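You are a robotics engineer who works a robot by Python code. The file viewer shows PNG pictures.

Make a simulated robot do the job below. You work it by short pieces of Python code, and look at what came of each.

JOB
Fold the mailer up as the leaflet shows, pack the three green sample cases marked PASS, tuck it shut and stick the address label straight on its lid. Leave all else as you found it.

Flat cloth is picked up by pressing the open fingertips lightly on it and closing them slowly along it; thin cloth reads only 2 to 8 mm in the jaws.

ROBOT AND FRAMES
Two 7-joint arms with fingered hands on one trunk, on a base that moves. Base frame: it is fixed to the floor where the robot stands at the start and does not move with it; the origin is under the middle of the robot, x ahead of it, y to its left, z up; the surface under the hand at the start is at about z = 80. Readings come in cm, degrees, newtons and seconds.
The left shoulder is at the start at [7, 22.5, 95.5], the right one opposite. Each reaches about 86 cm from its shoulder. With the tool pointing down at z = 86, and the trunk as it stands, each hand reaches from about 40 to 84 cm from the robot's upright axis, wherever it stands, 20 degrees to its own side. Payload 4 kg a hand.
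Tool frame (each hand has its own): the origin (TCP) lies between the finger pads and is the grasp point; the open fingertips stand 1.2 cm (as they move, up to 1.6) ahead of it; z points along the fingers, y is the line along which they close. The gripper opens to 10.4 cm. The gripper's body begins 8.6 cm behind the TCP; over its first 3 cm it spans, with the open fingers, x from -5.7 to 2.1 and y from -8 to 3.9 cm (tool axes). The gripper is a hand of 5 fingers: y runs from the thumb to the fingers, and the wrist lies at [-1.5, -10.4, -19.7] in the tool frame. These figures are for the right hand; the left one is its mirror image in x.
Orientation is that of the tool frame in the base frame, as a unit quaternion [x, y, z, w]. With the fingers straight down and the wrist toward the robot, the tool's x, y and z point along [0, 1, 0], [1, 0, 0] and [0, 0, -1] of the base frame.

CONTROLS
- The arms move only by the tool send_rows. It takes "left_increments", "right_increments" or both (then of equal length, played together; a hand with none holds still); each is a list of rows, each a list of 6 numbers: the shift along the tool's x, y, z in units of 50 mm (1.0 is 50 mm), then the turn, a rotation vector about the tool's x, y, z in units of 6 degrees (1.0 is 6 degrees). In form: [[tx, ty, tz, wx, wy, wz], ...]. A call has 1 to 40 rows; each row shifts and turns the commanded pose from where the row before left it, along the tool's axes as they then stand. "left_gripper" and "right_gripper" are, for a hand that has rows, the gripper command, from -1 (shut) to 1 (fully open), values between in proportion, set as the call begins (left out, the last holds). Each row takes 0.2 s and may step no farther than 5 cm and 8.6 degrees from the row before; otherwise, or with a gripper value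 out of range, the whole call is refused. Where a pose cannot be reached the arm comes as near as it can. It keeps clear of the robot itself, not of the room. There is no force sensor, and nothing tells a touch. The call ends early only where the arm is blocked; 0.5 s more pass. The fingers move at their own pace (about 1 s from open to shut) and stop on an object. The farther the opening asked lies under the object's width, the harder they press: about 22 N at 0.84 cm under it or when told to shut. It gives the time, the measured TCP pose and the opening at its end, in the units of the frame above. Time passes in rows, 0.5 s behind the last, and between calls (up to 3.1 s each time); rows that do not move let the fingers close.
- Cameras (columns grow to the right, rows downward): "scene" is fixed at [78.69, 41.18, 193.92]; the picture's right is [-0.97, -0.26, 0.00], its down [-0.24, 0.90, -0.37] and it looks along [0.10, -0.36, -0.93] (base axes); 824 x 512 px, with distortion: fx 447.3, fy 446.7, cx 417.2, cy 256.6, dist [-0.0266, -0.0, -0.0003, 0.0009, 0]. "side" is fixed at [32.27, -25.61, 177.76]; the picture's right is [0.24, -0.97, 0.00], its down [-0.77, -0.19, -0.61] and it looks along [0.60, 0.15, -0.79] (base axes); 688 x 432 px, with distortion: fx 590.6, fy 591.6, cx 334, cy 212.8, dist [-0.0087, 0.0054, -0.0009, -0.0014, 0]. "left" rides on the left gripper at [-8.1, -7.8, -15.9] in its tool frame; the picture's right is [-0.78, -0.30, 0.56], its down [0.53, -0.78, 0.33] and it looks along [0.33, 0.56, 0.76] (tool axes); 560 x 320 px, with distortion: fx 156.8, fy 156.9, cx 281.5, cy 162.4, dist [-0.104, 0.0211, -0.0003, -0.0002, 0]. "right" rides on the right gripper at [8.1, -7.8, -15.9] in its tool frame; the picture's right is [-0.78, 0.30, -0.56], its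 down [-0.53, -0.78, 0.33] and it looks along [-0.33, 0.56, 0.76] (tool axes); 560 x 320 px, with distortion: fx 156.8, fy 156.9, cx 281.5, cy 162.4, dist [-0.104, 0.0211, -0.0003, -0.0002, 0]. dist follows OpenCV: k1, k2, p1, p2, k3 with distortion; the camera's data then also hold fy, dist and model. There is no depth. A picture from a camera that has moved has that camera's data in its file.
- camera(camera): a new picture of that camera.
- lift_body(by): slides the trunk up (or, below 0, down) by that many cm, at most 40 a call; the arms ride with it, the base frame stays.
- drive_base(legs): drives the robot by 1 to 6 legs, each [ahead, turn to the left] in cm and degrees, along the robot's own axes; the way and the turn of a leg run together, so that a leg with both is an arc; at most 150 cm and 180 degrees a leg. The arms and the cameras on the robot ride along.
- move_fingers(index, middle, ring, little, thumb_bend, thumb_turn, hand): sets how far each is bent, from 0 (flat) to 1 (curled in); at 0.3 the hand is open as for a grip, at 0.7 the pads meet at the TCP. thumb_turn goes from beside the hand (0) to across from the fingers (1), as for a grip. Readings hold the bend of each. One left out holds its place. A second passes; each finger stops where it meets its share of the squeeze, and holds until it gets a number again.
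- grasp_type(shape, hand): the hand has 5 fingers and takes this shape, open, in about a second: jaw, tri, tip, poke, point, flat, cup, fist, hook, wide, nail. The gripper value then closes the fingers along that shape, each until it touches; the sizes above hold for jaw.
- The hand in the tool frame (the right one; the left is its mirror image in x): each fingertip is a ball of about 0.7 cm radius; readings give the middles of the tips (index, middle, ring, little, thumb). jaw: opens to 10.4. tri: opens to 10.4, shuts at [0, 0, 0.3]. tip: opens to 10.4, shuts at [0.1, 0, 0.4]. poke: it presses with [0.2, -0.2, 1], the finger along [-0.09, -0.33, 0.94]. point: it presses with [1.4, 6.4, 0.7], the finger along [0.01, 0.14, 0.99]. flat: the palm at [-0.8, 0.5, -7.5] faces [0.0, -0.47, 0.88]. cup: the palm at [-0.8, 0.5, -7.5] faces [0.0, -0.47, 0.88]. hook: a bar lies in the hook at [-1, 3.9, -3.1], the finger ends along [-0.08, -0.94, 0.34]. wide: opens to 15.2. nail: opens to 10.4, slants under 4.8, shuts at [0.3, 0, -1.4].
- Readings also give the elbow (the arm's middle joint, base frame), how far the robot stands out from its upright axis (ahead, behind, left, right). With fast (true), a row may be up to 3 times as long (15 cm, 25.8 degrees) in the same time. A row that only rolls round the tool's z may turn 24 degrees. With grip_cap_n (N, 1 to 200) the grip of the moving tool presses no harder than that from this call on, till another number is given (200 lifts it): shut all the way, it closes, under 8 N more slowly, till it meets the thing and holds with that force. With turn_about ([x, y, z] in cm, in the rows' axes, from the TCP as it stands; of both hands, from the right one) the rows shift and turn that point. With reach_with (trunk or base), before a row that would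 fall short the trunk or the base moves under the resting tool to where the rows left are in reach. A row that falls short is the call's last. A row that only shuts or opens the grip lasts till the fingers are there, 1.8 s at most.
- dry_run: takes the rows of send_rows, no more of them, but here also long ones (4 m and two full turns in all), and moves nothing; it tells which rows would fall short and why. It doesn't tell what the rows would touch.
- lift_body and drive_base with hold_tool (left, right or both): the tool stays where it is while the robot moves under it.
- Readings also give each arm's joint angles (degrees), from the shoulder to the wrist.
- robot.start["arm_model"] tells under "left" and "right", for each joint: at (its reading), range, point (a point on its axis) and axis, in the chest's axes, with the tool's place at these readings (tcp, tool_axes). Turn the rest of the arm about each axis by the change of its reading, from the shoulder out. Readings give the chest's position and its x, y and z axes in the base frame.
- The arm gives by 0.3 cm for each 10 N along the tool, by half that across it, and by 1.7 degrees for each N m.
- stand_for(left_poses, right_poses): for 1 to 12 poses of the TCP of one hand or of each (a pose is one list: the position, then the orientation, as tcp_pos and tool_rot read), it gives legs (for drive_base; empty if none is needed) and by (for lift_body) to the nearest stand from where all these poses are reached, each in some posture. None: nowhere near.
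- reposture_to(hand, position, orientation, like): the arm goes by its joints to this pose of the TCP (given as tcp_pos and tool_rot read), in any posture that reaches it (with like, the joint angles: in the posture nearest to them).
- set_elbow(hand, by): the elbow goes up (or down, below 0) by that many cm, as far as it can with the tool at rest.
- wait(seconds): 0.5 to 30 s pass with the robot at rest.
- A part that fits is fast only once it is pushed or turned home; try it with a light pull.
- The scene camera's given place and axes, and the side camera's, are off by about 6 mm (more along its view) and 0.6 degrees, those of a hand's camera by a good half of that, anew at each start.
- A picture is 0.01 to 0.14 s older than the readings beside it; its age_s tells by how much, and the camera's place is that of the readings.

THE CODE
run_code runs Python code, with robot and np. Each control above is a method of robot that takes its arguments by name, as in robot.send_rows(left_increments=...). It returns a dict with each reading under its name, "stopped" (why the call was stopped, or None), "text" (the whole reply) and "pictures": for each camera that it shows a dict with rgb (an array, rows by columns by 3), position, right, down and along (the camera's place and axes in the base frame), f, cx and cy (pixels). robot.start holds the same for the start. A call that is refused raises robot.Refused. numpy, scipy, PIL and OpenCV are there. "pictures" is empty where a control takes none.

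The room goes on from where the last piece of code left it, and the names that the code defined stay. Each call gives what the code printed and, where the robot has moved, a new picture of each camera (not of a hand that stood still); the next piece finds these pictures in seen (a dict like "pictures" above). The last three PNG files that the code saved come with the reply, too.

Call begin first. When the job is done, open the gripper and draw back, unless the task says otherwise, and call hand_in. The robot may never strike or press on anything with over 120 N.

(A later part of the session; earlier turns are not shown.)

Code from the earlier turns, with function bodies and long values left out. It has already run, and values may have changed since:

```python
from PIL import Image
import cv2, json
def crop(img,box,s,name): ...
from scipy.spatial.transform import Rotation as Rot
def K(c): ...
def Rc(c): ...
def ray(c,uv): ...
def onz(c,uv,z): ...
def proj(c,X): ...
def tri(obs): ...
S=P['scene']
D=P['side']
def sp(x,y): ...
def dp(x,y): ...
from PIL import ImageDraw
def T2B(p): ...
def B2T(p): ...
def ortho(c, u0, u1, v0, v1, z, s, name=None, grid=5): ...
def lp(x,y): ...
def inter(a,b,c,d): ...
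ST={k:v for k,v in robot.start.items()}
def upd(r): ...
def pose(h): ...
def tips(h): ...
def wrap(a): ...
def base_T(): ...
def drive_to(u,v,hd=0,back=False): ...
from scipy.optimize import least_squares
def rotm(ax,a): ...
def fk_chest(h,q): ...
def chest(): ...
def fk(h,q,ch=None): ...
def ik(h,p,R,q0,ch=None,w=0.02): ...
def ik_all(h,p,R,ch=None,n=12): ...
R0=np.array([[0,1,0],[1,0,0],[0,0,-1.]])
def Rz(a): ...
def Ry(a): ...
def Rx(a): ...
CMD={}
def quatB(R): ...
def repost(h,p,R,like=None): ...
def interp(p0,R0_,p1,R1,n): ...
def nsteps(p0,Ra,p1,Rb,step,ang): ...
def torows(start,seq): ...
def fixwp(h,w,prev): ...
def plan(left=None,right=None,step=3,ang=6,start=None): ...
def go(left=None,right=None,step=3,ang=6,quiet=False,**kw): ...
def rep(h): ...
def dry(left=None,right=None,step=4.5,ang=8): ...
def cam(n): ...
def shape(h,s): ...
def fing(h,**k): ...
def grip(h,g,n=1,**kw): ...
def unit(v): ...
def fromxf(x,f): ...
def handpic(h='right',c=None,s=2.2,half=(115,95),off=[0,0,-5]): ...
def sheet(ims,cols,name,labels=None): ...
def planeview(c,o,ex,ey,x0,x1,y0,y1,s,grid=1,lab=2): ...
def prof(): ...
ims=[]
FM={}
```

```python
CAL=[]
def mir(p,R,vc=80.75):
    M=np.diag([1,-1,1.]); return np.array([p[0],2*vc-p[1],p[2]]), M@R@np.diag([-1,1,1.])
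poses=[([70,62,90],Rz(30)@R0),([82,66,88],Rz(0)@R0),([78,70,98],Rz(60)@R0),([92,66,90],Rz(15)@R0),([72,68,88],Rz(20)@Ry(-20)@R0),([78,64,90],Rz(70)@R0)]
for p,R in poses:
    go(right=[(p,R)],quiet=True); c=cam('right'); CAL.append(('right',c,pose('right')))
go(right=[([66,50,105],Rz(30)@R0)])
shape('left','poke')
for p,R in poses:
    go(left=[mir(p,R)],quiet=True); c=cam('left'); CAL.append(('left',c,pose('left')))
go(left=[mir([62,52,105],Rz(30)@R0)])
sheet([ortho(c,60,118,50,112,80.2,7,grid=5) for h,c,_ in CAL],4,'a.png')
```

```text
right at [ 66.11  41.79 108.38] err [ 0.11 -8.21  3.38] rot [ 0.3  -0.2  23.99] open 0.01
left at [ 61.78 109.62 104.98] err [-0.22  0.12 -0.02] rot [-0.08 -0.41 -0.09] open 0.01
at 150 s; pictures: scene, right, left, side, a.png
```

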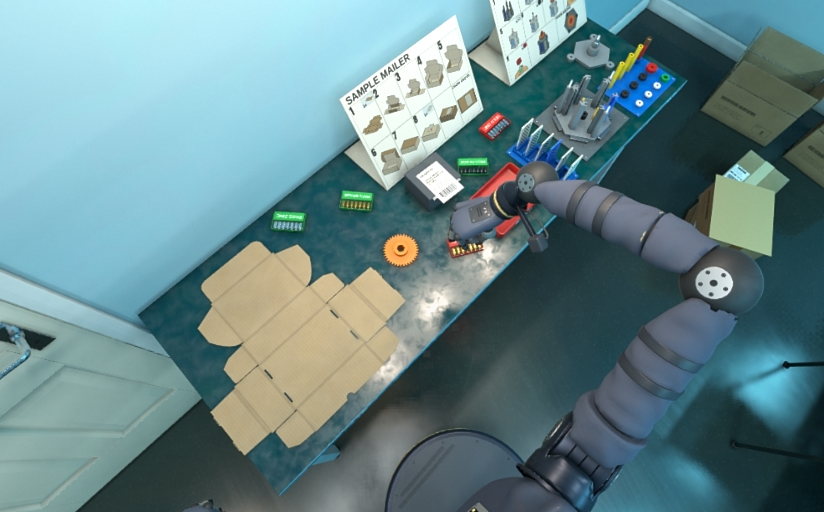

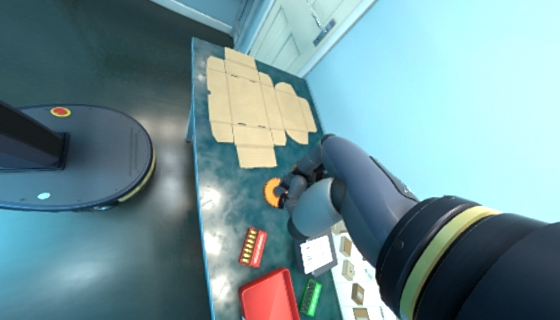

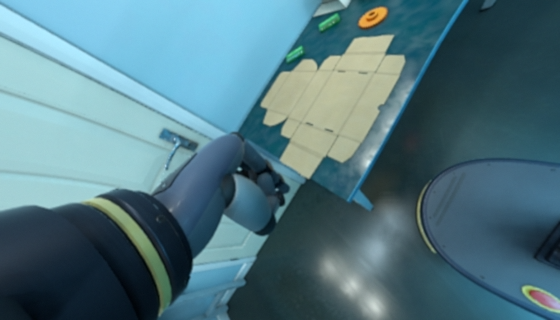

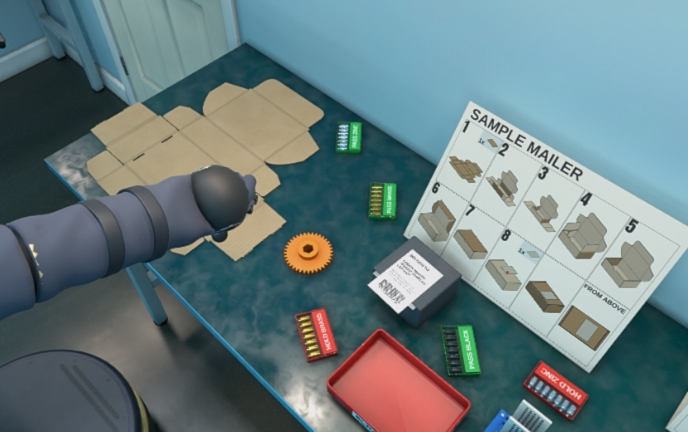

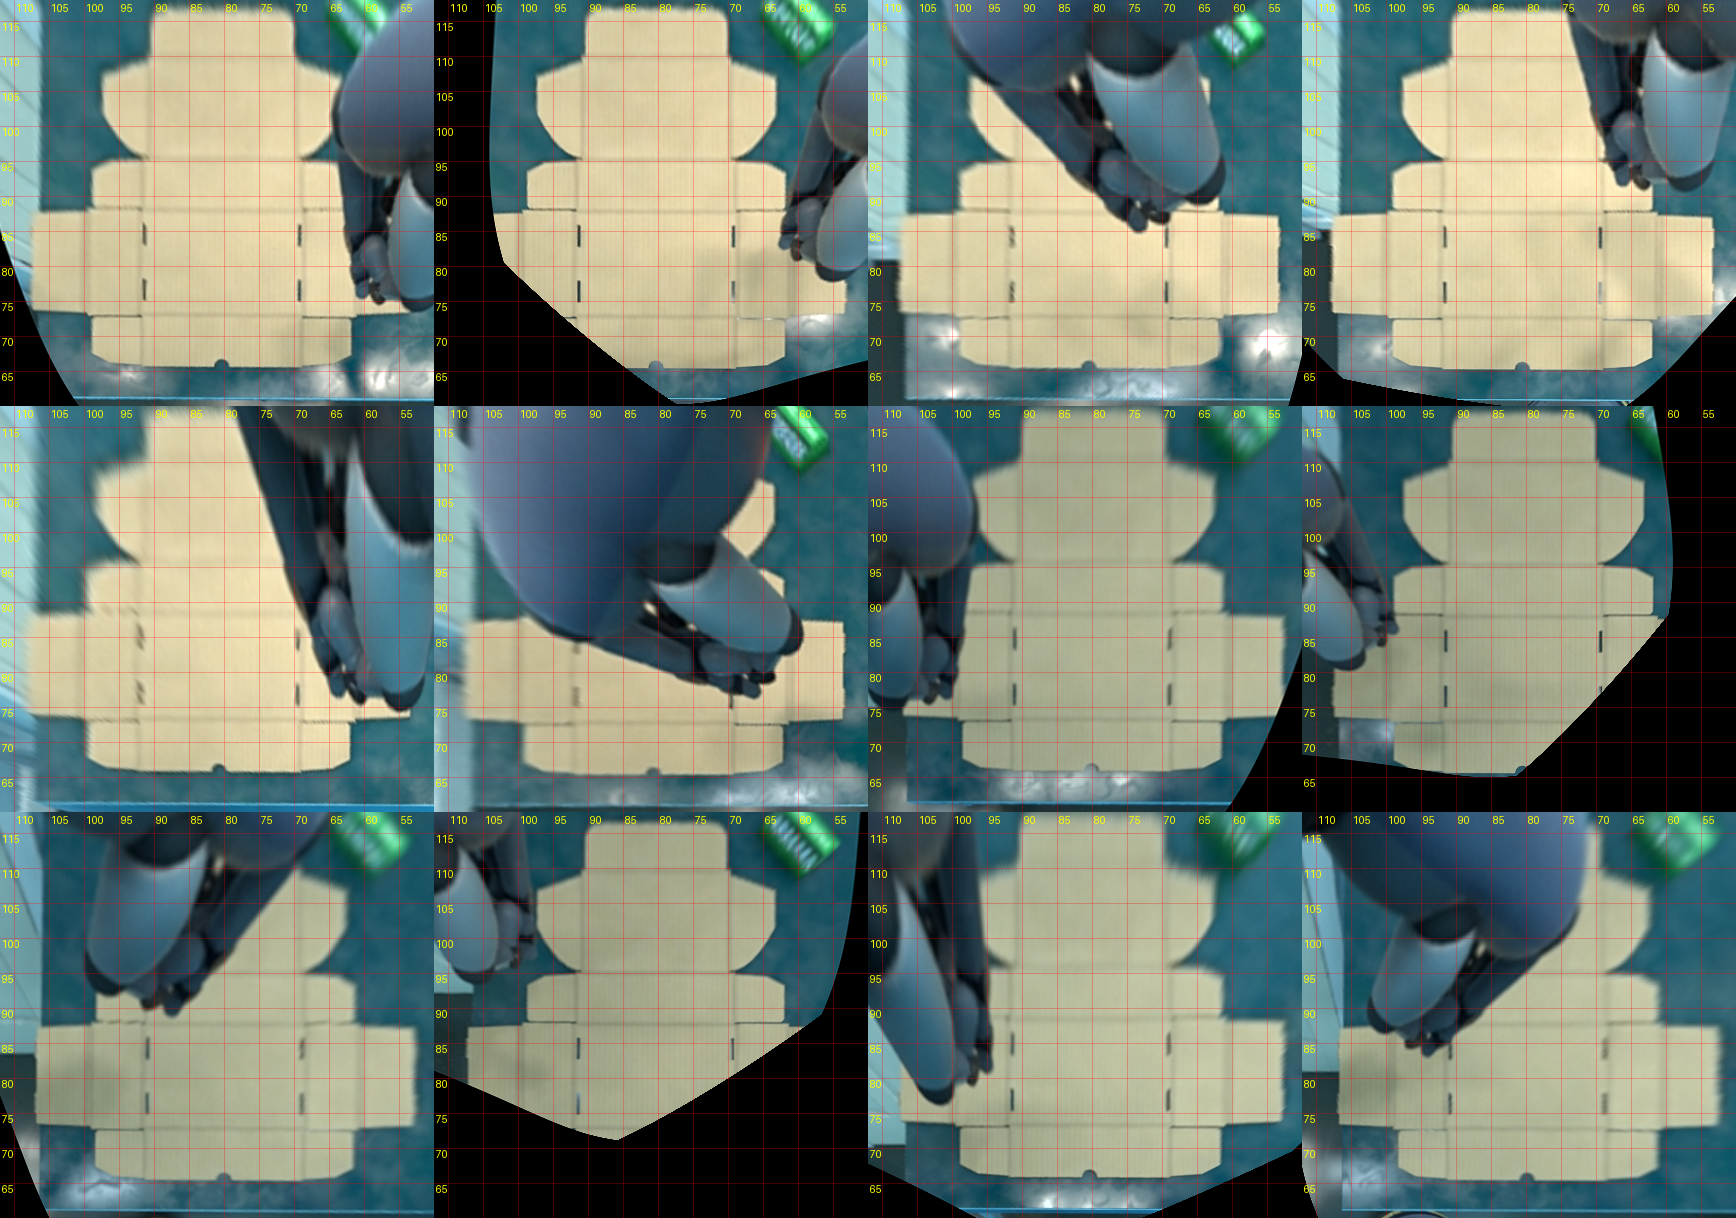

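```python
class Halt(Exception): pass
STD=('time_s','left_','right_','trunk','robot x','stands out','chest','at ','left joints allow','right joints allow')
def extra(r):
    return [l for l in r['text'].split('\n') if l.strip() and not l.startswith(STD)]
def sync(h): CMD[h]=pose(h)
def go(left=None,right=None,step=3,ang=6,quiet=False,tol=1.5,**kw):
    seq=plan(left,right,step,ang); n=len(next(iter(seq.values())))
    for i in range(0,n,40):
        a={h+'_increments':torows(CMD[h],seq[h][i:i+40]) for h in seq}
        d=robot.dry_run(**a)
        if not d['text'].startswith('every row is in reach'): print(d['text']); raise Halt('dry run')
        r=upd(robot.send_rows(**a,**kw))
        for h in seq: CMD[h]=seq[h][min(i+40,n)-1]
        ex=extra(r); bad=False
        if ex: print('NOTE',ex)
        for h in seq:
            p,R=pose(h)
            if np.linalg.norm(p-CMD[h][0])>tol or np.degrees(Rot.from_matrix(R@CMD[h][1].T).magnitude())>5: bad=True
        if bad or r.get('stopped'):
            for h in seq: rep(h); sync(h)
            raise Halt('off pose')
    if not quiet:
        for h in seq: rep(h)
    return r
sync('right')
# landmarks (u,v) in the scene ortho at z=80.2
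LM=[(83.6,91.65),(75.75,91.65),(83.6,69.85),(75.8,69.8),(65.6,80.65),(86.4,107.3),(72.8,107.3),(86.5,54.2),(73.1,54.1),(105.7,97.6),(105.7,64.1),(94.5,91.8),(94.5,69.9),(108.3,91.2),(108.3,70.5),(114.6,90.2),(114.6,71.6),(87.2,99.2),(87.2,62.3),(72.1,99.2),(72.1,62.2),(92.5,98.9),(92.5,62.6),(66.7,98.8)]
def gray(I): 
    a=np.array(I).astype(np.float32); return a[...,0]-0.4*a[...,2]
def match(c,u,v,hw=2.2,sr=2.4,s=10):
    t=gray(ortho(S,u-hw,u+hw,v-hw,v+hw,80.2,s,grid=0)); g=gray(ortho(c,u-hw-sr,u+hw+sr,v-hw-sr,v+hw+sr,80.2,s,grid=0))
    m=cv2.matchTemplate(g,t,cv2.TM_CCOEFF_NORMED); _,mx,_,(x,y)=cv2.minMaxLoc(m)
    du=sr-y/s; dv=sr-x/s
    return mx,proj(c,T2B([u+du,v+dv,80.2]))[0],(du,dv)
OBS=[]
views=[('scene',S,None),('side',D,None)]+CAL
for vi,(h,c,ps) in enumerate(views):
    n=0
    for li,(u,v) in enumerate(LM):
        mx,uv,d=match(c,u,v)
        if mx>(0.8 if li<4 else 0.93) and 3<uv[0]<c['rgb'].shape[1]-3 and 3<uv[1]<c['rgb'].shape[0]-3: OBS.append((vi,li,uv)); n+=1
    print(h,n,end='; ')
def corr(c,x):
    c=dict(c); R=Rc(c); c['position']=np.array(c['position'])+x[:3]@R
    R2=Rot.from_rotvec(np.radians(x[3:])).as_matrix()@R
    c['right'],c['down'],c['along']=R2; return c
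names=['scene','side','left','right']
def res(x):
    cc={n:x[6*i:6*i+6] for i,n in enumerate(names)}; L=np.c_[x[24:-1].reshape(-1,2),np.full(len(LM),x[-1])]; LB=T2B(L)
    cs=[corr(c,cc[h]) for h,c,_ in views]; PP=[proj(c,LB) for c in cs]
    r=[(PP[vi][li]-uv)/0.5 for vi,li,uv in OBS]
    pr=np.r_[x[:12]/0.7,x[12:24]/0.35,(x[-1]-80.2)/0.08]
    return np.r_[np.ravel(r),pr]
x0=np.r_[np.zeros(24),np.ravel(LM),80.2]
sol=least_squares(res,x0,loss='soft_l1'); x=sol.x
CC={n:x[6*i:6*i+6] for i,n in enumerate(names)}; print(CC,x[-1]); print(np.median(np.abs(sol.fun[:-25]))*.5)
print(np.c_[LM,x[24:-1].reshape(-1,2)])
```

```text
scene 24; side 23; right 19; right 16; right 10; right 16; right 12; right 8; left 20; left 15; left 14; left 15; left 20; left 14; {'scene': array([ 0.05,  0.27, -0.55, -0.43, -0.06, -0.1 ]), 'side': array([ 0.12, -0.74,  0.34, -0.02,  0.5 ,  0.01]), 'left': array([ 0.25,  0.02, -0.31,  0.4 ,  0.04,  0.1 ]), 'right': array([-0.09, -0.09, -0.18,  0.03,  0.07,  0.46])} 80.50068791642585
0.25741608790544035
[[ 83.6   91.65  83.9   91.23]
 [ 75.75  91.65  76.04  91.29]
 [ 83.6   69.85  83.87  69.42]
 [ 75.8   69.8   76.1   69.39]
 [ 65.6   80.65  65.81  80.32]
 [ 86.4  107.3   86.74 106.83]
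 [ 72.8  107.3   73.09 106.87]
 [ 86.5   54.2   86.9   53.63]
 [ 73.1   54.1   73.3   53.56]
 [105.7   97.6  106.09  97.17]
 [105.7   64.1  106.2   63.58]
 [ 94.5   91.8   94.87  91.37]
 [ 94.5   69.9   94.85  69.48]
 [108.3   91.2  108.74  90.79]
 [108.3   70.5  108.77  70.  ]
 [114.6   90.2  115.11  89.81]
 [114.6   71.6  115.14  71.13]
 [ 87.2   99.2   87.5   98.76]
 [ 87.2   62.3   87.52  61.83]
 [ 72.1   99.2   72.4   98.89]
 [ 72.1   62.2   72.29  61.73]
 [ 92.5   98.9   92.83  98.46]
 [ 92.5   62.6   92.87  62.18]
 [ 66.7   98.8   67.02  98.46]]
at 150 s; pictures: none, as the robot has not moved
```

```python
def cam(n): return corr(robot.camera(camera=n)['pictures'][n],CC[n])
def sn(n): return corr(seen[n],CC[n])
S0=corr(S,CC['scene']); D0=corr(D,CC['side'])
ortho(S0,60,118,50,111,80.45,22,'a.png',grid=2)
def probe(h,u,v,z0,z1,R=None,dz=.2,fi=0,th=.35,back=0):
    R=R if R is not None else CMD[h][1]
    off=R@np.array(ST[h+'_fingertips'][fi])
    go(**{h:[(np.array([u,v,z0])-off,R)]},quiet=True)
    for z in np.arange(z0-dz,z1,-dz):
        go(**{h:[np.array([u,v,z])-off]},quiet=True); t=tips(h)[fi]
        print('  %.2f'%z,t)
        if t[2]-z>th: break
    if back: go(**{h:[CMD[h][0]+[0,0,back]]},quiet=True)
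go(right=[([78,74,88],Rz(30)@R0)])
probe('right',80,76,81.9,80,back=4)
```

```text
right hand would fall short: row 10, 11, 12, 13, 14 (row 10: joint 2, 7 at its end (1 is at the shoulder); short by 2.9 cm and 2.0 degrees; another posture of the arm reaches the last pose; with reach_with the robot looks for a place from which the rows are in reach)
right fingertips at the last pose, as now bent (base frame): [[104.8, 25.2, 87.7], [104.3, 24.1, 92.7], [104.0, 22.5, 93.5], [103.9, 21.3, 94.2], [104.4, 25.6, 92.1]]
Traceback (most recent call last):
  File "code17", line 15, in <module>
    go(right=[([78,74,88],Rz(30)@R0)])
    ~~^^^^^^^^^^^^^^^^^^^^^^^^^^^^^^^^
  File "code16", line 12, in go
    if not d['text'].startswith('every row is in reach'): print(d['text']); raise Halt('dry run')
                                                                            ^^^^^^^^^^^^^^^^^^^^^
Halt: dry run
at 150 s; pictures: scene, side, a.png
```

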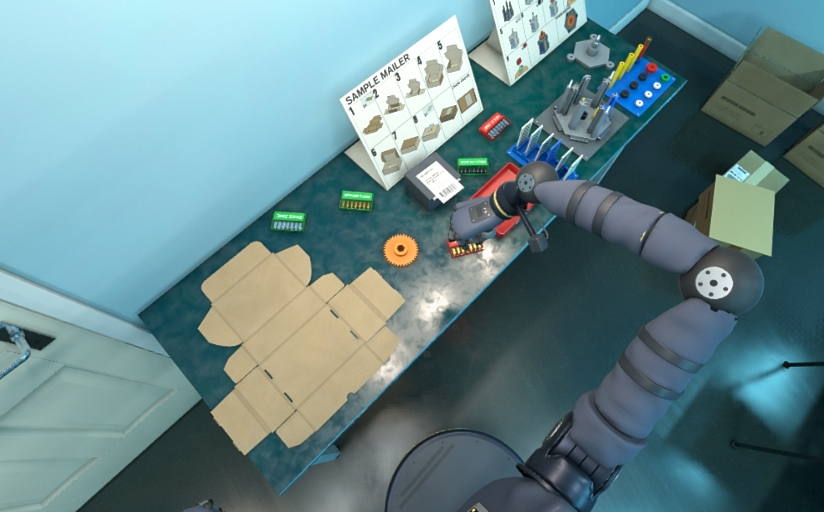

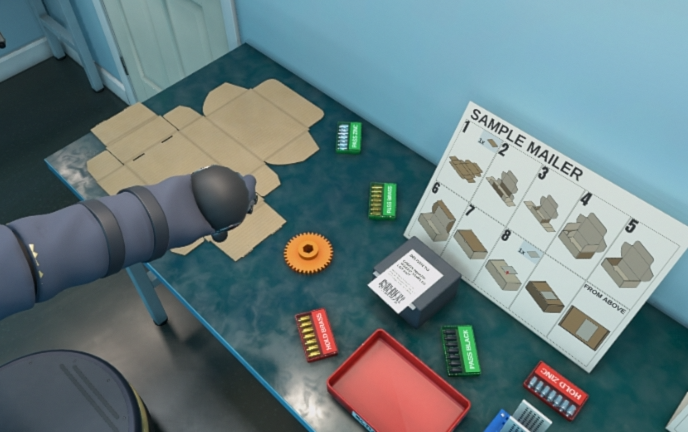

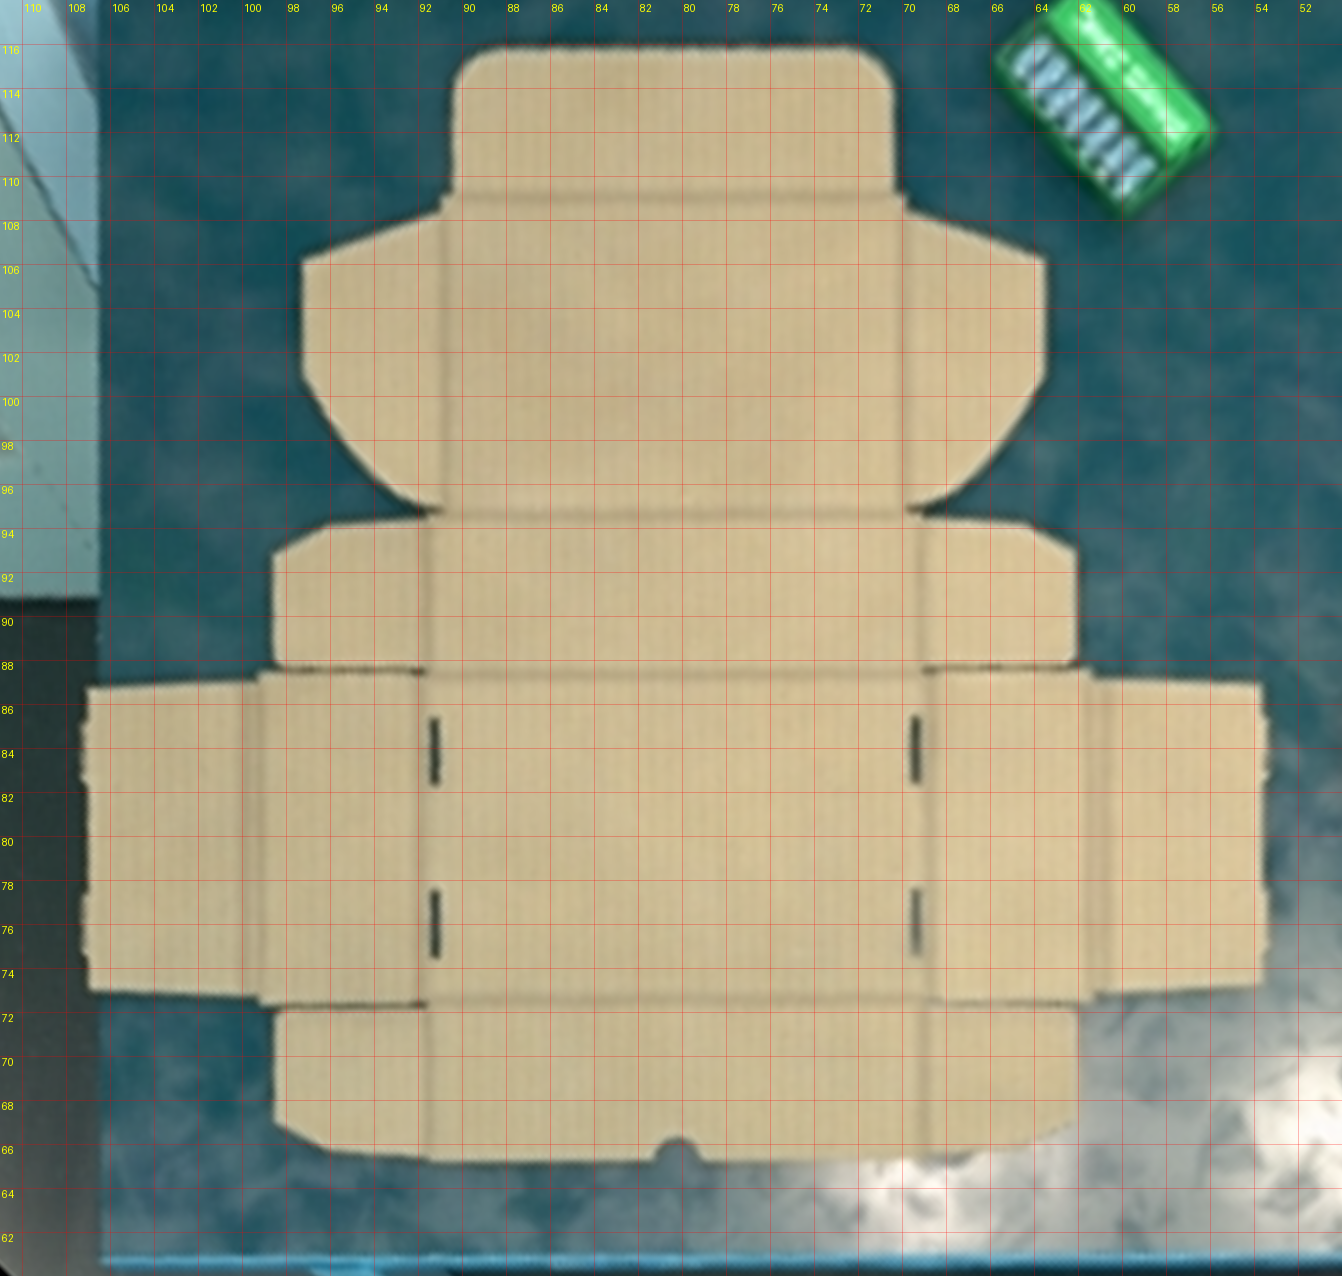

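```python
print(ST['right_joint angles'],ST['left_joint angles'])
repost('right',[68,52,105],Rz(30)@R0,like=[70,50,-65,105,65,-68,25])
go(right=[([78,74,88],Rz(30)@R0)])
probe('right',80,76,81.9,80,back=4)
print(ST['right_joint angles'])
```

```text
[-6.4, 131.7, -13.6, 99.2, -9.4, 51.1, 104.1] [116.2, 83.2, -102.8, 129.9, 90.1, -62.3, 17.6]
right [ 68.02  52.1  105.09] [61.8, 76.6, -43.8, 118.8, 86.2, -72.9, 11.5]
right at [77.91 74.1  88.06] err [-0.09  0.1   0.06] rot [ 0.11 -0.03 -0.16] open 0.01
  81.70 [79.92 76.22 81.75]
  81.50 [80.08 76.14 81.42]
  81.30 [80.04 76.06 81.18]
  81.10 [79.97 76.13 81.22]
  80.90 [79.82 76.   81.01]
  80.70 [79.81 76.01 81.04]
  80.50 [79.82 76.   80.99]
[55.3, 29.5, -63.4, 92.0, 44.0, -64.4, 27.6]
at 161 s; pictures: scene, right, side
```

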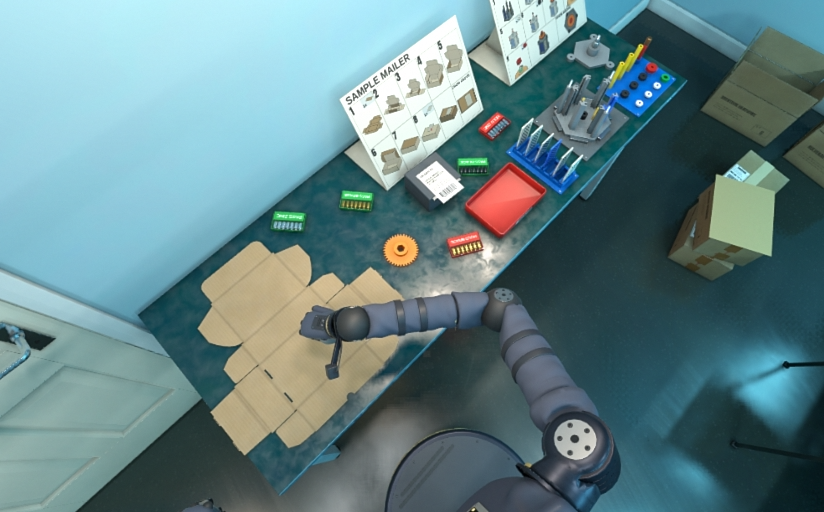

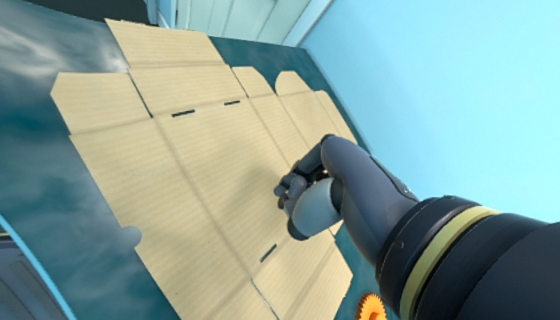

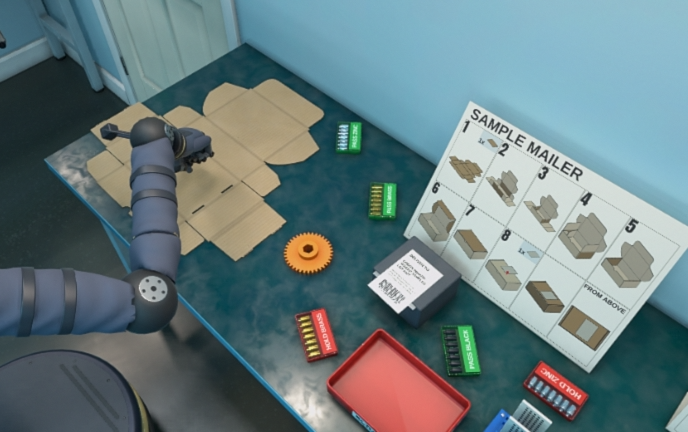

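```python
ZT=80.05; ZB=80.25
go(right=[[72,70,95],([66,70,92],R0)])
shape('right','nail'); grip('right',-.3,n=5); print(ST['right_fingertips'])
fing('right',index=0.1); print(ST['right_fingertips'])
def tipgo(h,pts,R=None,fi=0,off=None,**kw):
    R=R if R is not None else CMD[h][1]
    off=np.array(ST[h+'_fingertips'][fi]) if off is None else np.array(off)
    return go(**{h:[(np.array(p)-R@off,R) for p in pts]},**kw)
RL=Rz(-60)@R0
tipgo('left',[[80,95,98],[84,88,84]],RL)
probe('left',84,88,81.6,80.4,th=.3)
```

```text
right at [65.98 70.03 92.06] err [-0.02  0.03  0.06] rot [ 0.2  -0.11 -0.25] open 0.01
[[0.2, 2.56, -1.41], [-0.86, -0.31, -4.7], [-2.5, -0.69, -5.45], [-3.64, -0.83, -6.19], [0.09, -2.65, -1.53]]
[[0.66, 4.66, -0.7], [-0.86, -0.31, -4.7], [-2.5, -0.69, -5.45], [-3.64, -0.83, -6.19], [0.09, -2.65, -1.53]]
left at [84.07 88.34 84.32] err [0.01 0.15 0.06] rot [ 0.04  0.16 -0.11] open 0.01
  81.40 [84.21 88.06 81.44]
  81.20 [84.21 87.93 81.28]
  81.00 [84.04 88.08 81.17]
  80.80 [83.98 88.04 81.06]
  80.60 [84.   88.02 81.05]
at 176 s; pictures: scene, right, left, side
```

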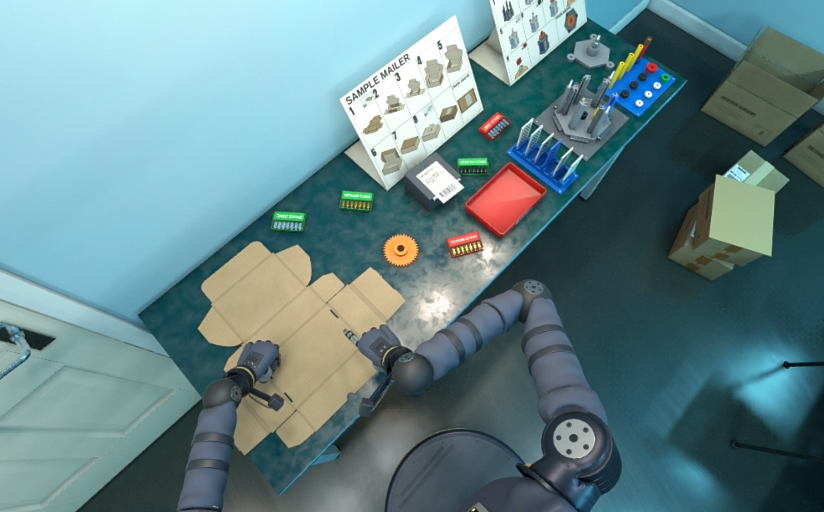

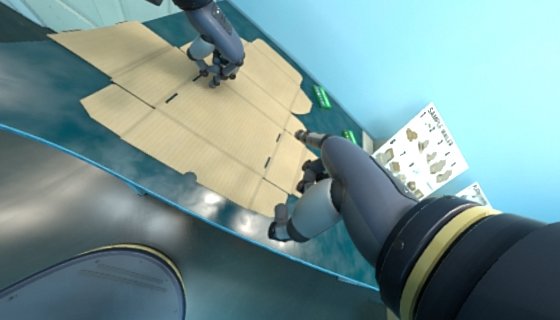

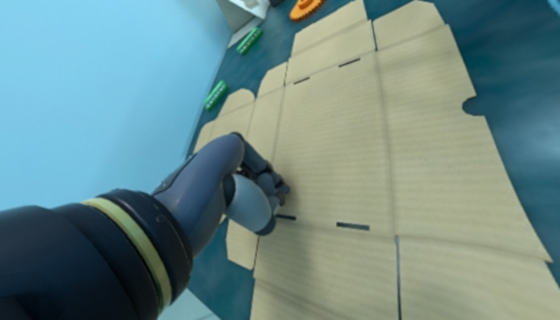

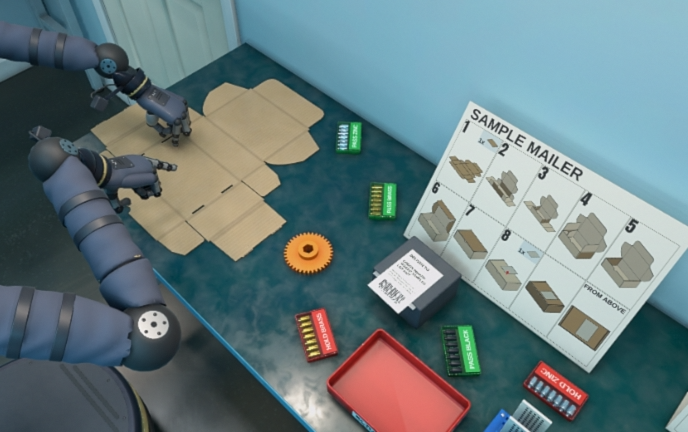

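```python
def wait(s): return upd(robot.wait(seconds=s))
print(wait(.5)['right_fingertips'])
fing('right',index=0.95); print(ST['right_fingertips'],ST['right_bend'])
wait(1.5); print(ST['right_fingertips'],ST['right_bend'])
wait(1.5); print(ST['right_fingertips'],ST['right_bend'])
def zoom(c,p,half=60,s=5,marks=None):
    uv=proj(c,T2B(p))[0]; hx,hy=(half,half) if np.isscalar(half) else half
    x0,y0=int(uv[0]-hx),int(uv[1]-hy)
    im=Image.fromarray(c['rgb']).crop((x0,y0,x0+2*hx,y0+2*hy)); im=im.resize((int(im.width*s),int(im.height*s)),Image.LANCZOS)
    im.info['o']=(x0,y0,s); return im
zoom(cam('right'),tips('right')[4],80,4).save('a.png')
```

```text
[[0.88, 8.5, -1.3], [-0.86, -0.31, -4.7], [-2.5, -0.69, -5.45], [-3.64, -0.83, -6.19], [0.09, -2.65, -1.53]]
[[1.09, 3.79, 0.82], [-0.86, -0.31, -4.7], [-2.5, -0.69, -5.45], [-3.64, -0.83, -6.19], [0.09, -2.65, -1.53]] [0.42, 0.93, 0.95, 0.96, 0.44, 1.0]
[[0.49, -0.59, -0.34], [-0.86, -0.31, -4.7], [-2.5, -0.69, -5.45], [-3.64, -0.83, -6.19], [0.09, -2.65, -1.53]] [0.75, 0.93, 0.95, 0.96, 0.46, 1.0]
[[0.36, -1.4, -1.86], [-0.86, -0.31, -4.7], [-2.5, -0.69, -5.45], [-3.64, -0.83, -6.19], [0.14, -2.75, -1.54]] [0.82, 0.93, 0.95, 0.96, 0.45, 1.0]
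at 180 s; pictures: scene, right, side, a.png
```

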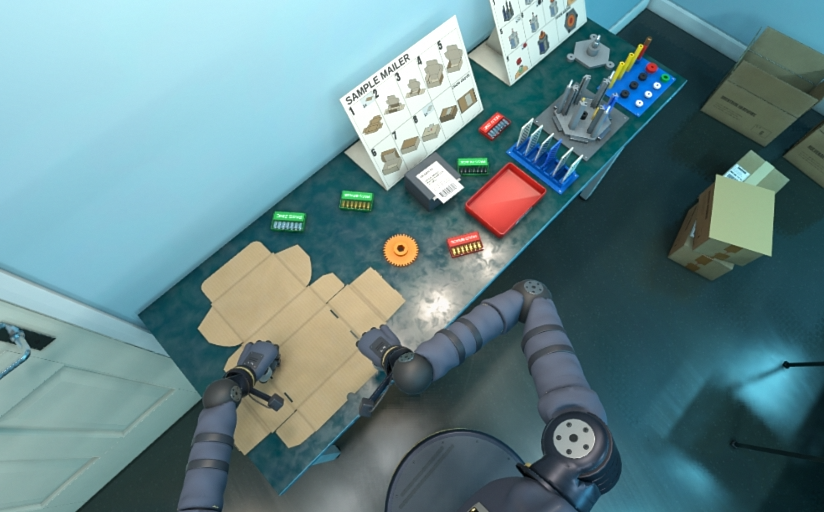

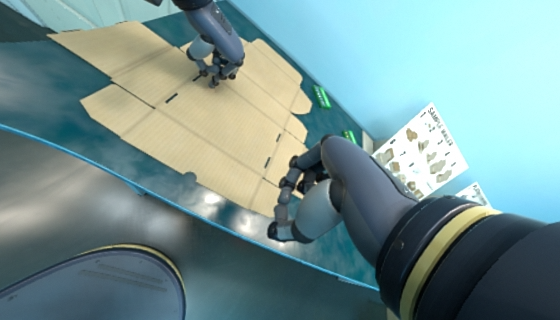

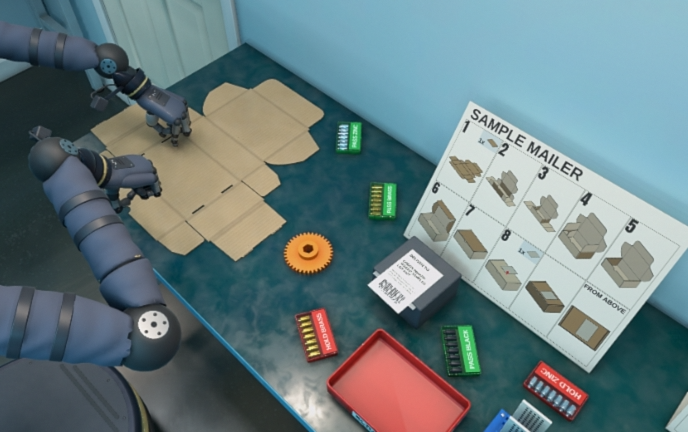

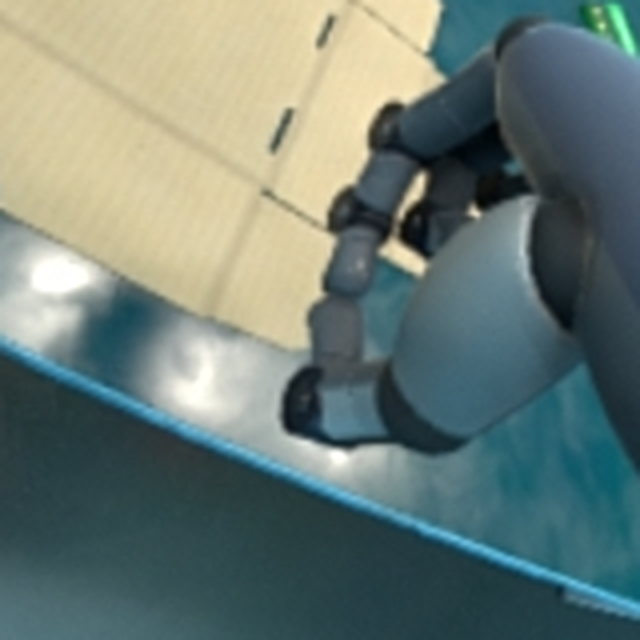

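```python
fing('right',index=0.0); wait(4); print(ST['right_fingertips'],ST['right_bend'])
tipgo('right',[[63.3,74,83]],R0,fi=4)
probe('right',63.3,74,81.4,80.2,fi=4,th=.3)
print(tips('right'))
zoom(cam('right'),tips('right')[4],60,6).save('a.png')
```

```text
[[1.32, 9.62, -2.51], [-0.86, -0.31, -4.7], [-2.5, -0.69, -5.45], [-3.64, -0.83, -6.19], [0.1, -2.6, -1.56]] [0.01, 0.93, 0.95, 0.96, 0.46, 1.0]
right at [65.81 73.89 81.4 ] err [-0.09 -0.01 -0.04] rot [ 0.1  -0.06 -0.16] open 10.78
  81.20 [63.27 74.11 81.26]
  81.00 [63.3  73.98 81.04]
  80.80 [63.26 74.02 80.69]
  80.60 [63.09 74.02 80.59]
  80.40 [63.28 73.97 80.58]
[[75.49 75.22 81.61]
 [65.56 73.03 83.79]
 [65.18 71.38 84.53]
 [65.04 70.24 85.26]
 [63.28 73.97 80.58]]
at 192 s; pictures: scene, right, side, a.png
```

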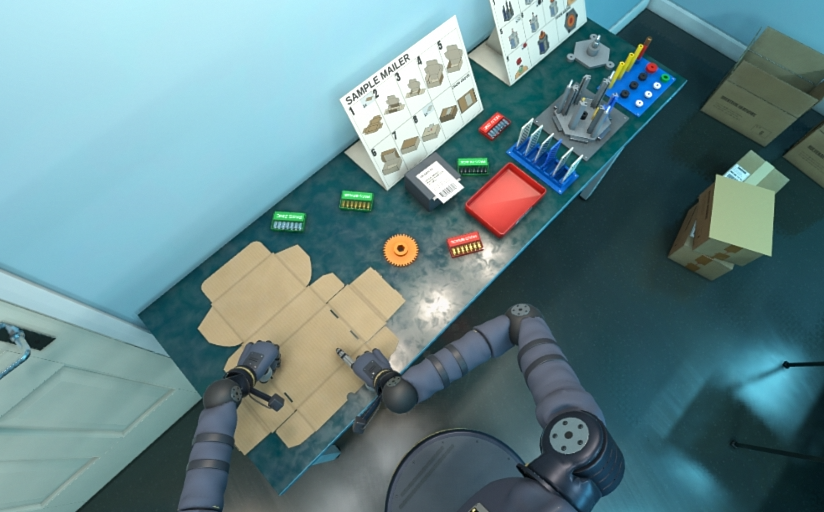

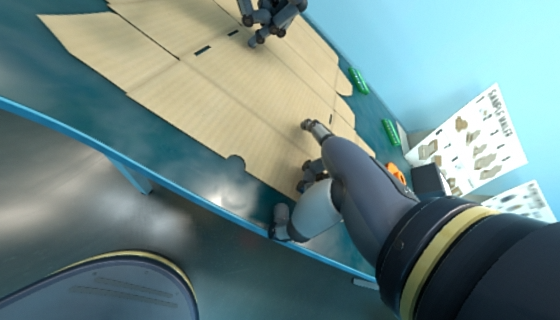

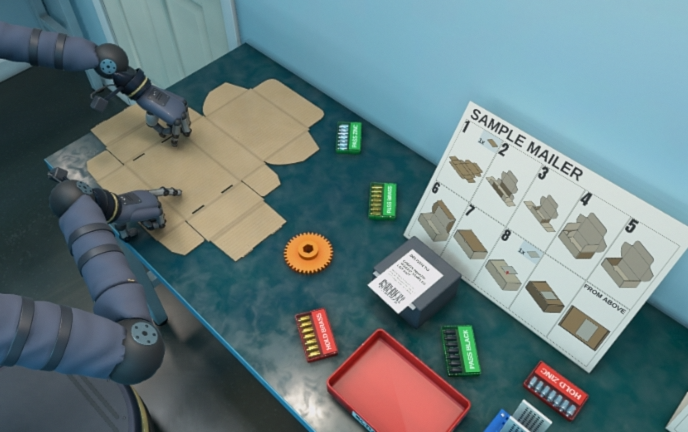

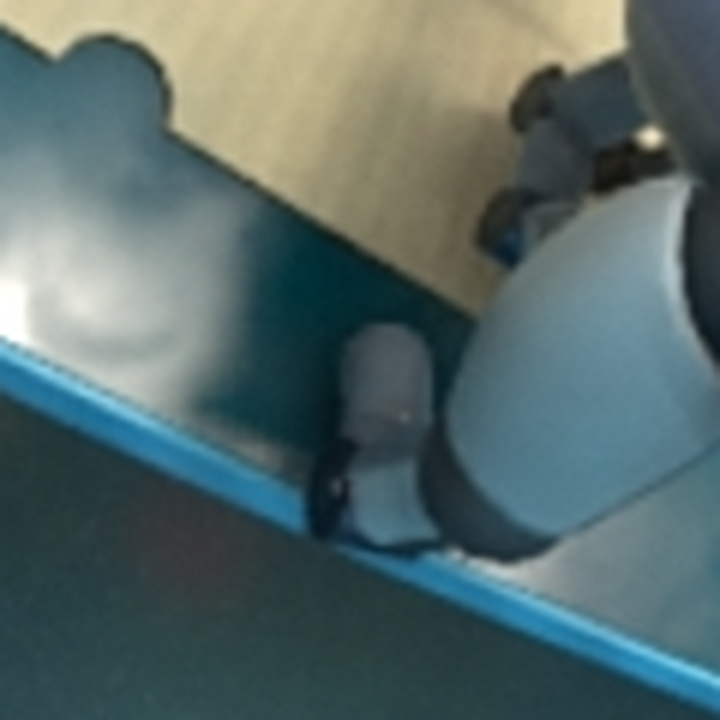

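```python
ims=[]
p0=CMD['right'][0].copy()
for du in(1.0,1.3,1.6,1.9):
    go(right=[p0+[du,0,0.05]],step=.4,quiet=True); print(du,tips('right')[4],ST['right_fingertips'][4],tips('left')[0])
ims.append(zoom(cam('right'),tips('right')[4],60,4))
for dz in(.5,1.2):
    go(right=[p0+[1.9+dz*.1,0,dz]],step=.3,quiet=True); print(dz,tips('right')[4])
    ims.append(zoom(cam('right'),tips('right')[4],60,4))
sheet(ims,3,'a.png')
```

```text
1.0 [64.17 74.02 80.72] [0.1, -2.66, -1.52] [83.5  88.37 81.15]
1.3 [64.31 74.12 80.76] [0.1, -2.66, -1.52] [83.35 88.67 80.89]
1.6 [64.69 74.09 80.78] [0.1, -2.66, -1.52] [83.53 88.49 80.91]
1.9 [64.67 74.11 80.76] [0.13, -2.77, -1.53] [83.64 88.15 81.12]
0.5 [65.13 74.02 80.96]
1.2 [65.28 73.97 81.63]
at 197 s; pictures: scene, right, side, a.png
```

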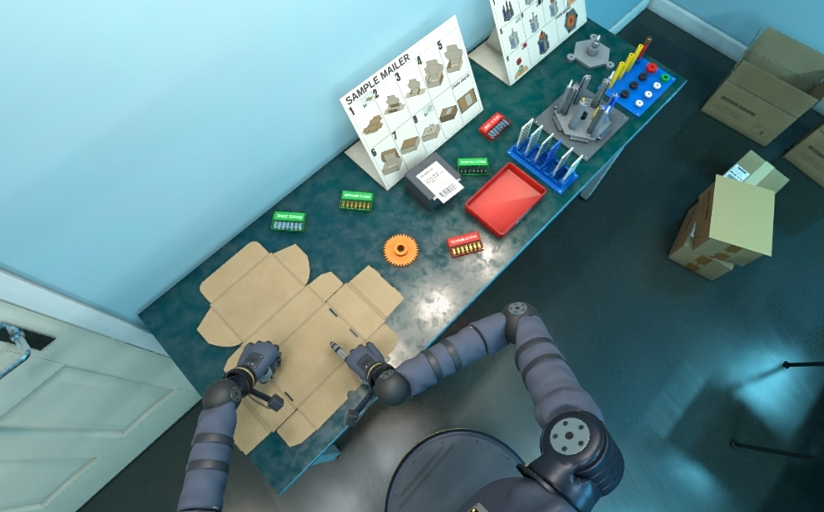

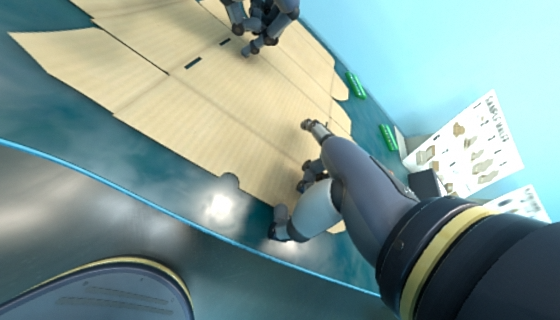

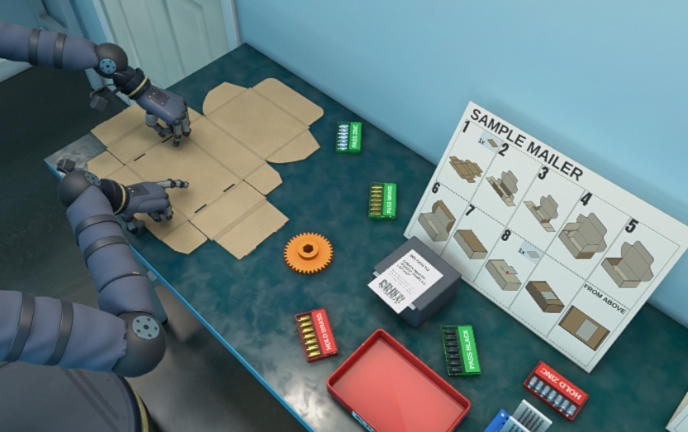

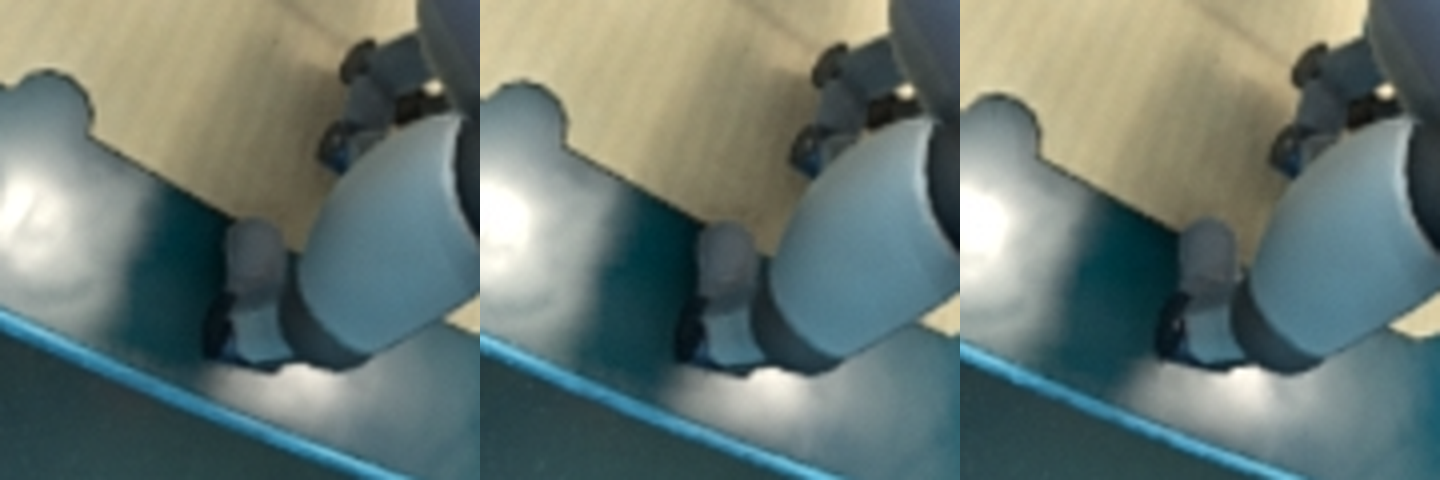

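```python
go(right=[CMD['right'][0]+[-1.5,0,6],([58,58,98],Rz(10)@R0)],left=[CMD['left'][0]+[0,0,5],([72,102,100],Rz(-60)@R0)])
def sym(pts): return pts+[(a,-b) for a,b in pts[::-1]]
PAN={'base':(None,None,sym([(-7.4,11.65),(7.4,11.65)])),
'front':('base',((-7.4,0),(0,1)),sym([(-7.4,11.25),(-14.8,11.25),(-14.8,1.1),(-13.75,0.3)])),
'back':('base',((7.4,0),(0,-1)),sym([(7.4,11.25),(14.6,11.25)])),
'lid':('back',((14.6,0),(0,-1)),sym([(14.6,10.5),(29.05,10.5)])),
'tuck':('lid',((29.05,0),(0,-1)),sym([(29.05,10.05),(34,10.05),(35.3,9.5),(35.9,8.2)]))}
for n,s in(('L',1),('R',-1)):
    m=lambda pts:[(a,s*b) for a,b in pts]
    PAN['fe'+n]=('front',((0,s*11.25),(s,0)),m([(-7.8,11.25),(-7.8,18.3),(-13.0,18.3),(-14.25,15.9),(-14.65,11.25)]))
    PAN['be'+n]=('back',((0,s*11.25),(s,0)),m([(7.7,11.25),(7.7,18.3),(12.9,18.3),(14.15,15.9),(14.45,11.25)]))
    PAN['dust'+n]=('lid',((0,s*10.5),(s,0)),m([(14.95,10.5),(15.6,12.6),(17.3,14.4),(21,16.9),(26.2,16.9),(28.4,10.5)]))
    PAN['out'+n]=('base',((0,s*11.65),(s,0)),m([(-7.55,11.65),(-7.55,18.85),(7.55,18.85),(7.55,11.65)]))
    PAN['rim'+n]=('out'+n,((0,s*18.85),(s,0)),m([(-7.3,18.85),(-7.3,19.6),(7.3,19.6),(7.3,18.85)]))
    PAN['in'+n]=('rim'+n,((0,s*19.6),(s,0)),m([(-7.2,19.6),(-6.85,26.7),(6.85,26.7),(7.2,19.6)]))
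BX={'u':80.0,'v':80.25,'yaw':0.0,'z':80.15}; BX.update({k:0. for k in PAN if k!='base'})
def ptf(n,B=None):
    B=B or BX
    if n=='base': return Rz(B['yaw'])@Ry(B.get('pitch',0))@Rx(B.get('roll',0)),np.array([B['u'],B['v'],B['z']])
    par,(o,ax),_=PAN[n]; R,t=ptf(par,B); Ri=rotm([ax[0],ax[1],0],np.radians(B[n])); o=np.array([o[0],o[1],0.])
    return R@Ri,t+R@(o-Ri@o)
def bp(n,a,b,c=0,B=None):
    R,t=ptf(n,B); return R@np.array([a,b,c])+t
def poly(n,B=None):
    R,t=ptf(n,B); return np.array([R@np.array([a,b,0])+t for a,b in PAN[n][2]])
def view(c,ctr=None,half=None,s=None,over=True,B=None,size=900,only=None,ticks=True):
    if ctr is None:
        uv=proj(c,T2B(np.vstack([poly(n,B) for n in PAN]))); uv=uv[uv[:,0]>-1e3]
        H,W=c['rgb'].shape[:2]; x0,y0=np.maximum(uv.min(0)-12,0).astype(int); x1,y1=np.minimum(uv.max(0)+12,[W,H]).astype(int)
    else:
        uv=proj(c,T2B(ctr))[0]; hx,hy=(half,half) if np.isscalar(half) else half; x0,y0,x1,y1=int(uv[0]-hx),int(uv[1]-hy),int(uv[0]-hx)+2*hx,int(uv[1]-hy)+2*hy
    s=s or size/max(x1-x0,y1-y0)
    im=Image.fromarray(c['rgb']).crop((x0,y0,x1,y1)); im=im.resize((int(im.width*s),int(im.height*s)),Image.LANCZOS)
    d=ImageDraw.Draw(im,'RGBA')
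    if over:
        for n in (only or PAN):
            Q=poly(n,B); Q=np.vstack([np.linspace(Q[i],Q[(i+1)%len(Q)],6) for i in range(len(Q))]); uv=proj(c,T2B(Q))
            if (uv<-1e3).any(): continue
            d.line([tuple((p+.5-[x0,y0])*s) for p in uv],fill=(255,0,0,150),width=1)
    if ticks:
        for x in range((x0//20+1)*20,x1,20): d.line([((x+.5-x0)*s,0),((x+.5-x0)*s,6)],fill=(255,255,0)); d.text(((x+.5-x0)*s-8,7),str(x),fill=(255,255,0))
        for y in range((y0//20+1)*20,y1,20): d.line([(0,(y+.5-y0)*s),(6,(y+.5-y0)*s)],fill=(255,255,0)); d.text((8,(y+.5-y0)*s-5),str(y),fill=(255,255,0))
    im.info['o']=(x0,y0,s); return im
# edge based fit
def edgefit(cs,keys,panels=None,it=6,rng=(6,4,3,2,2,2),verbose=True,th=6):
    panels=panels or list(PAN)
    samp=[]
    for n in panels:
        Q=np.array(PAN[n][2],float)
        for i in range(len(Q)):
            A,B_=Q[i],Q[(i+1)%len(Q)]; L=np.linalg.norm(B_-A)
            if L<1.2: continue
            for t in np.linspace(0,1,int(L/0.8)+2)[1:-1]: samp.append((n,A+(B_-A)*t,(B_-A)/L))
    G=[cv2.GaussianBlur(c['rgb'].astype(np.float32),(0,0),0.6) for c in cs]
    def pts(B,dt=0):
        TF={n:ptf(n,B) for n in panels}
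        return T2B(np.array([TF[n][0]@np.r_[q+dt*d,0]+TF[n][1] for n,q,d in samp]))
    for k in range(it):
        X=pts(BX);X2=pts(BX,.3); M=[]
        for c,g in zip(cs,G):
            uv=proj(c,X); tg=proj(c,X2)-uv; nn=np.c_[-tg[:,1],tg[:,0]]; nn/=np.linalg.norm(nn,axis=1,keepdims=True)+1e-9
            ts=np.arange(-rng[k]-.5,rng[k]+.51,.25); Q=(uv[:,None]+ts[None,:,None]*nn[:,None]).astype(np.float32)
            pr=cv2.remap(g,Q[...,0],Q[...,1],cv2.INTER_LINEAR,borderMode=cv2.BORDER_REPLICATE)
            gr=np.abs(pr[:,4:]-pr[:,:-4]).mean(2); tt=ts[2:-2]; j=gr.argmax(1); 
            card=((pr[...,0]-pr[...,2])>5).any(1)
            ok=(gr.max(1)>th)&(j>0)&(j<len(tt)-1)&(uv>2).all(1)&(uv[:,0]<g.shape[1]-2)&(uv[:,1]<g.shape[0]-2)&card
            M.append((ok,uv+tt[j][:,None]*nn,nn))
        def f(x):
            B=dict(BX); B.update(zip(keys,x)); X=pts(B)
            return np.concatenate([((proj(c,X)-q)*nn).sum(1)[ok] for c,(ok,q,nn) in zip(cs,M)]+[(x-x00)*0.02])
        x00=np.array([BX[k_] for k_ in keys],float)
        s=least_squares(f,x00,loss='cauchy',f_scale=.5,diff_step=None,x_scale=1.0); BX.update(zip(keys,map(float,s.x)))
    if verbose: print({k_:round(BX[k_],2) for k_ in keys},'n',[int(m[0].sum()) for m in M],'med',np.median(np.abs(s.fun)).round(2))
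cS,cD=cam('scene'),cam('side')
edgefit([cS,cD],['u','v','yaw'])
sheet([view(cS),view(cD)],2,'a.png')
```

```text
right hand would fall short: row 9, 10, 11 (row 9: joint 4 at its end (1 is at the shoulder); short by 1.0 cm and 0.0 degrees; the last pose is in reach with the trunk moved by -10.0 cm; with reach_with the robot looks for a place from which the rows are in reach)
left fingertips at the last pose, as now bent (base frame): [[113.1, 52.3, 99.8], [114.2, 52.8, 104.8], [115.8, 53.1, 105.6], [117.0, 53.2, 106.3], [112.7, 52.7, 104.2]]
right fingertips at the last pose, as now bent (base frame): [[88.7, 19.1, 100.5], [78.6, 20.6, 102.7], [77.7, 19.2, 103.5], [77.2, 18.1, 104.2], [76.7, 22.3, 99.5]]
Traceback (most recent call last):
  File "code23", line 2, in <module>
    go(right=[CMD['right'][0]+[-1.5,0,6],([58,58,98],Rz(10)@R0)],left=[CMD['left'][0]+[0,0,5],([72,102,100],Rz(-60)@R0)])
    ~~^^^^^^^^^^^^^^^^^^^^^^^^^^^^^^^^^^^^^^^^^^^^^^^^^^^^^^^^^^^^^^^^^^^^^^^^^^^^^^^^^^^^^^^^^^^^^^^^^^^^^^^^^^^^^^^^^^^
  File "code16", line 12, in go
    if not d['text'].startswith('every row is in reach'): print(d['text']); raise Halt('dry run')
                                                                            ^^^^^^^^^^^^^^^^^^^^^
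Halt: dry run
at 197 s; pictures: scene, side
```

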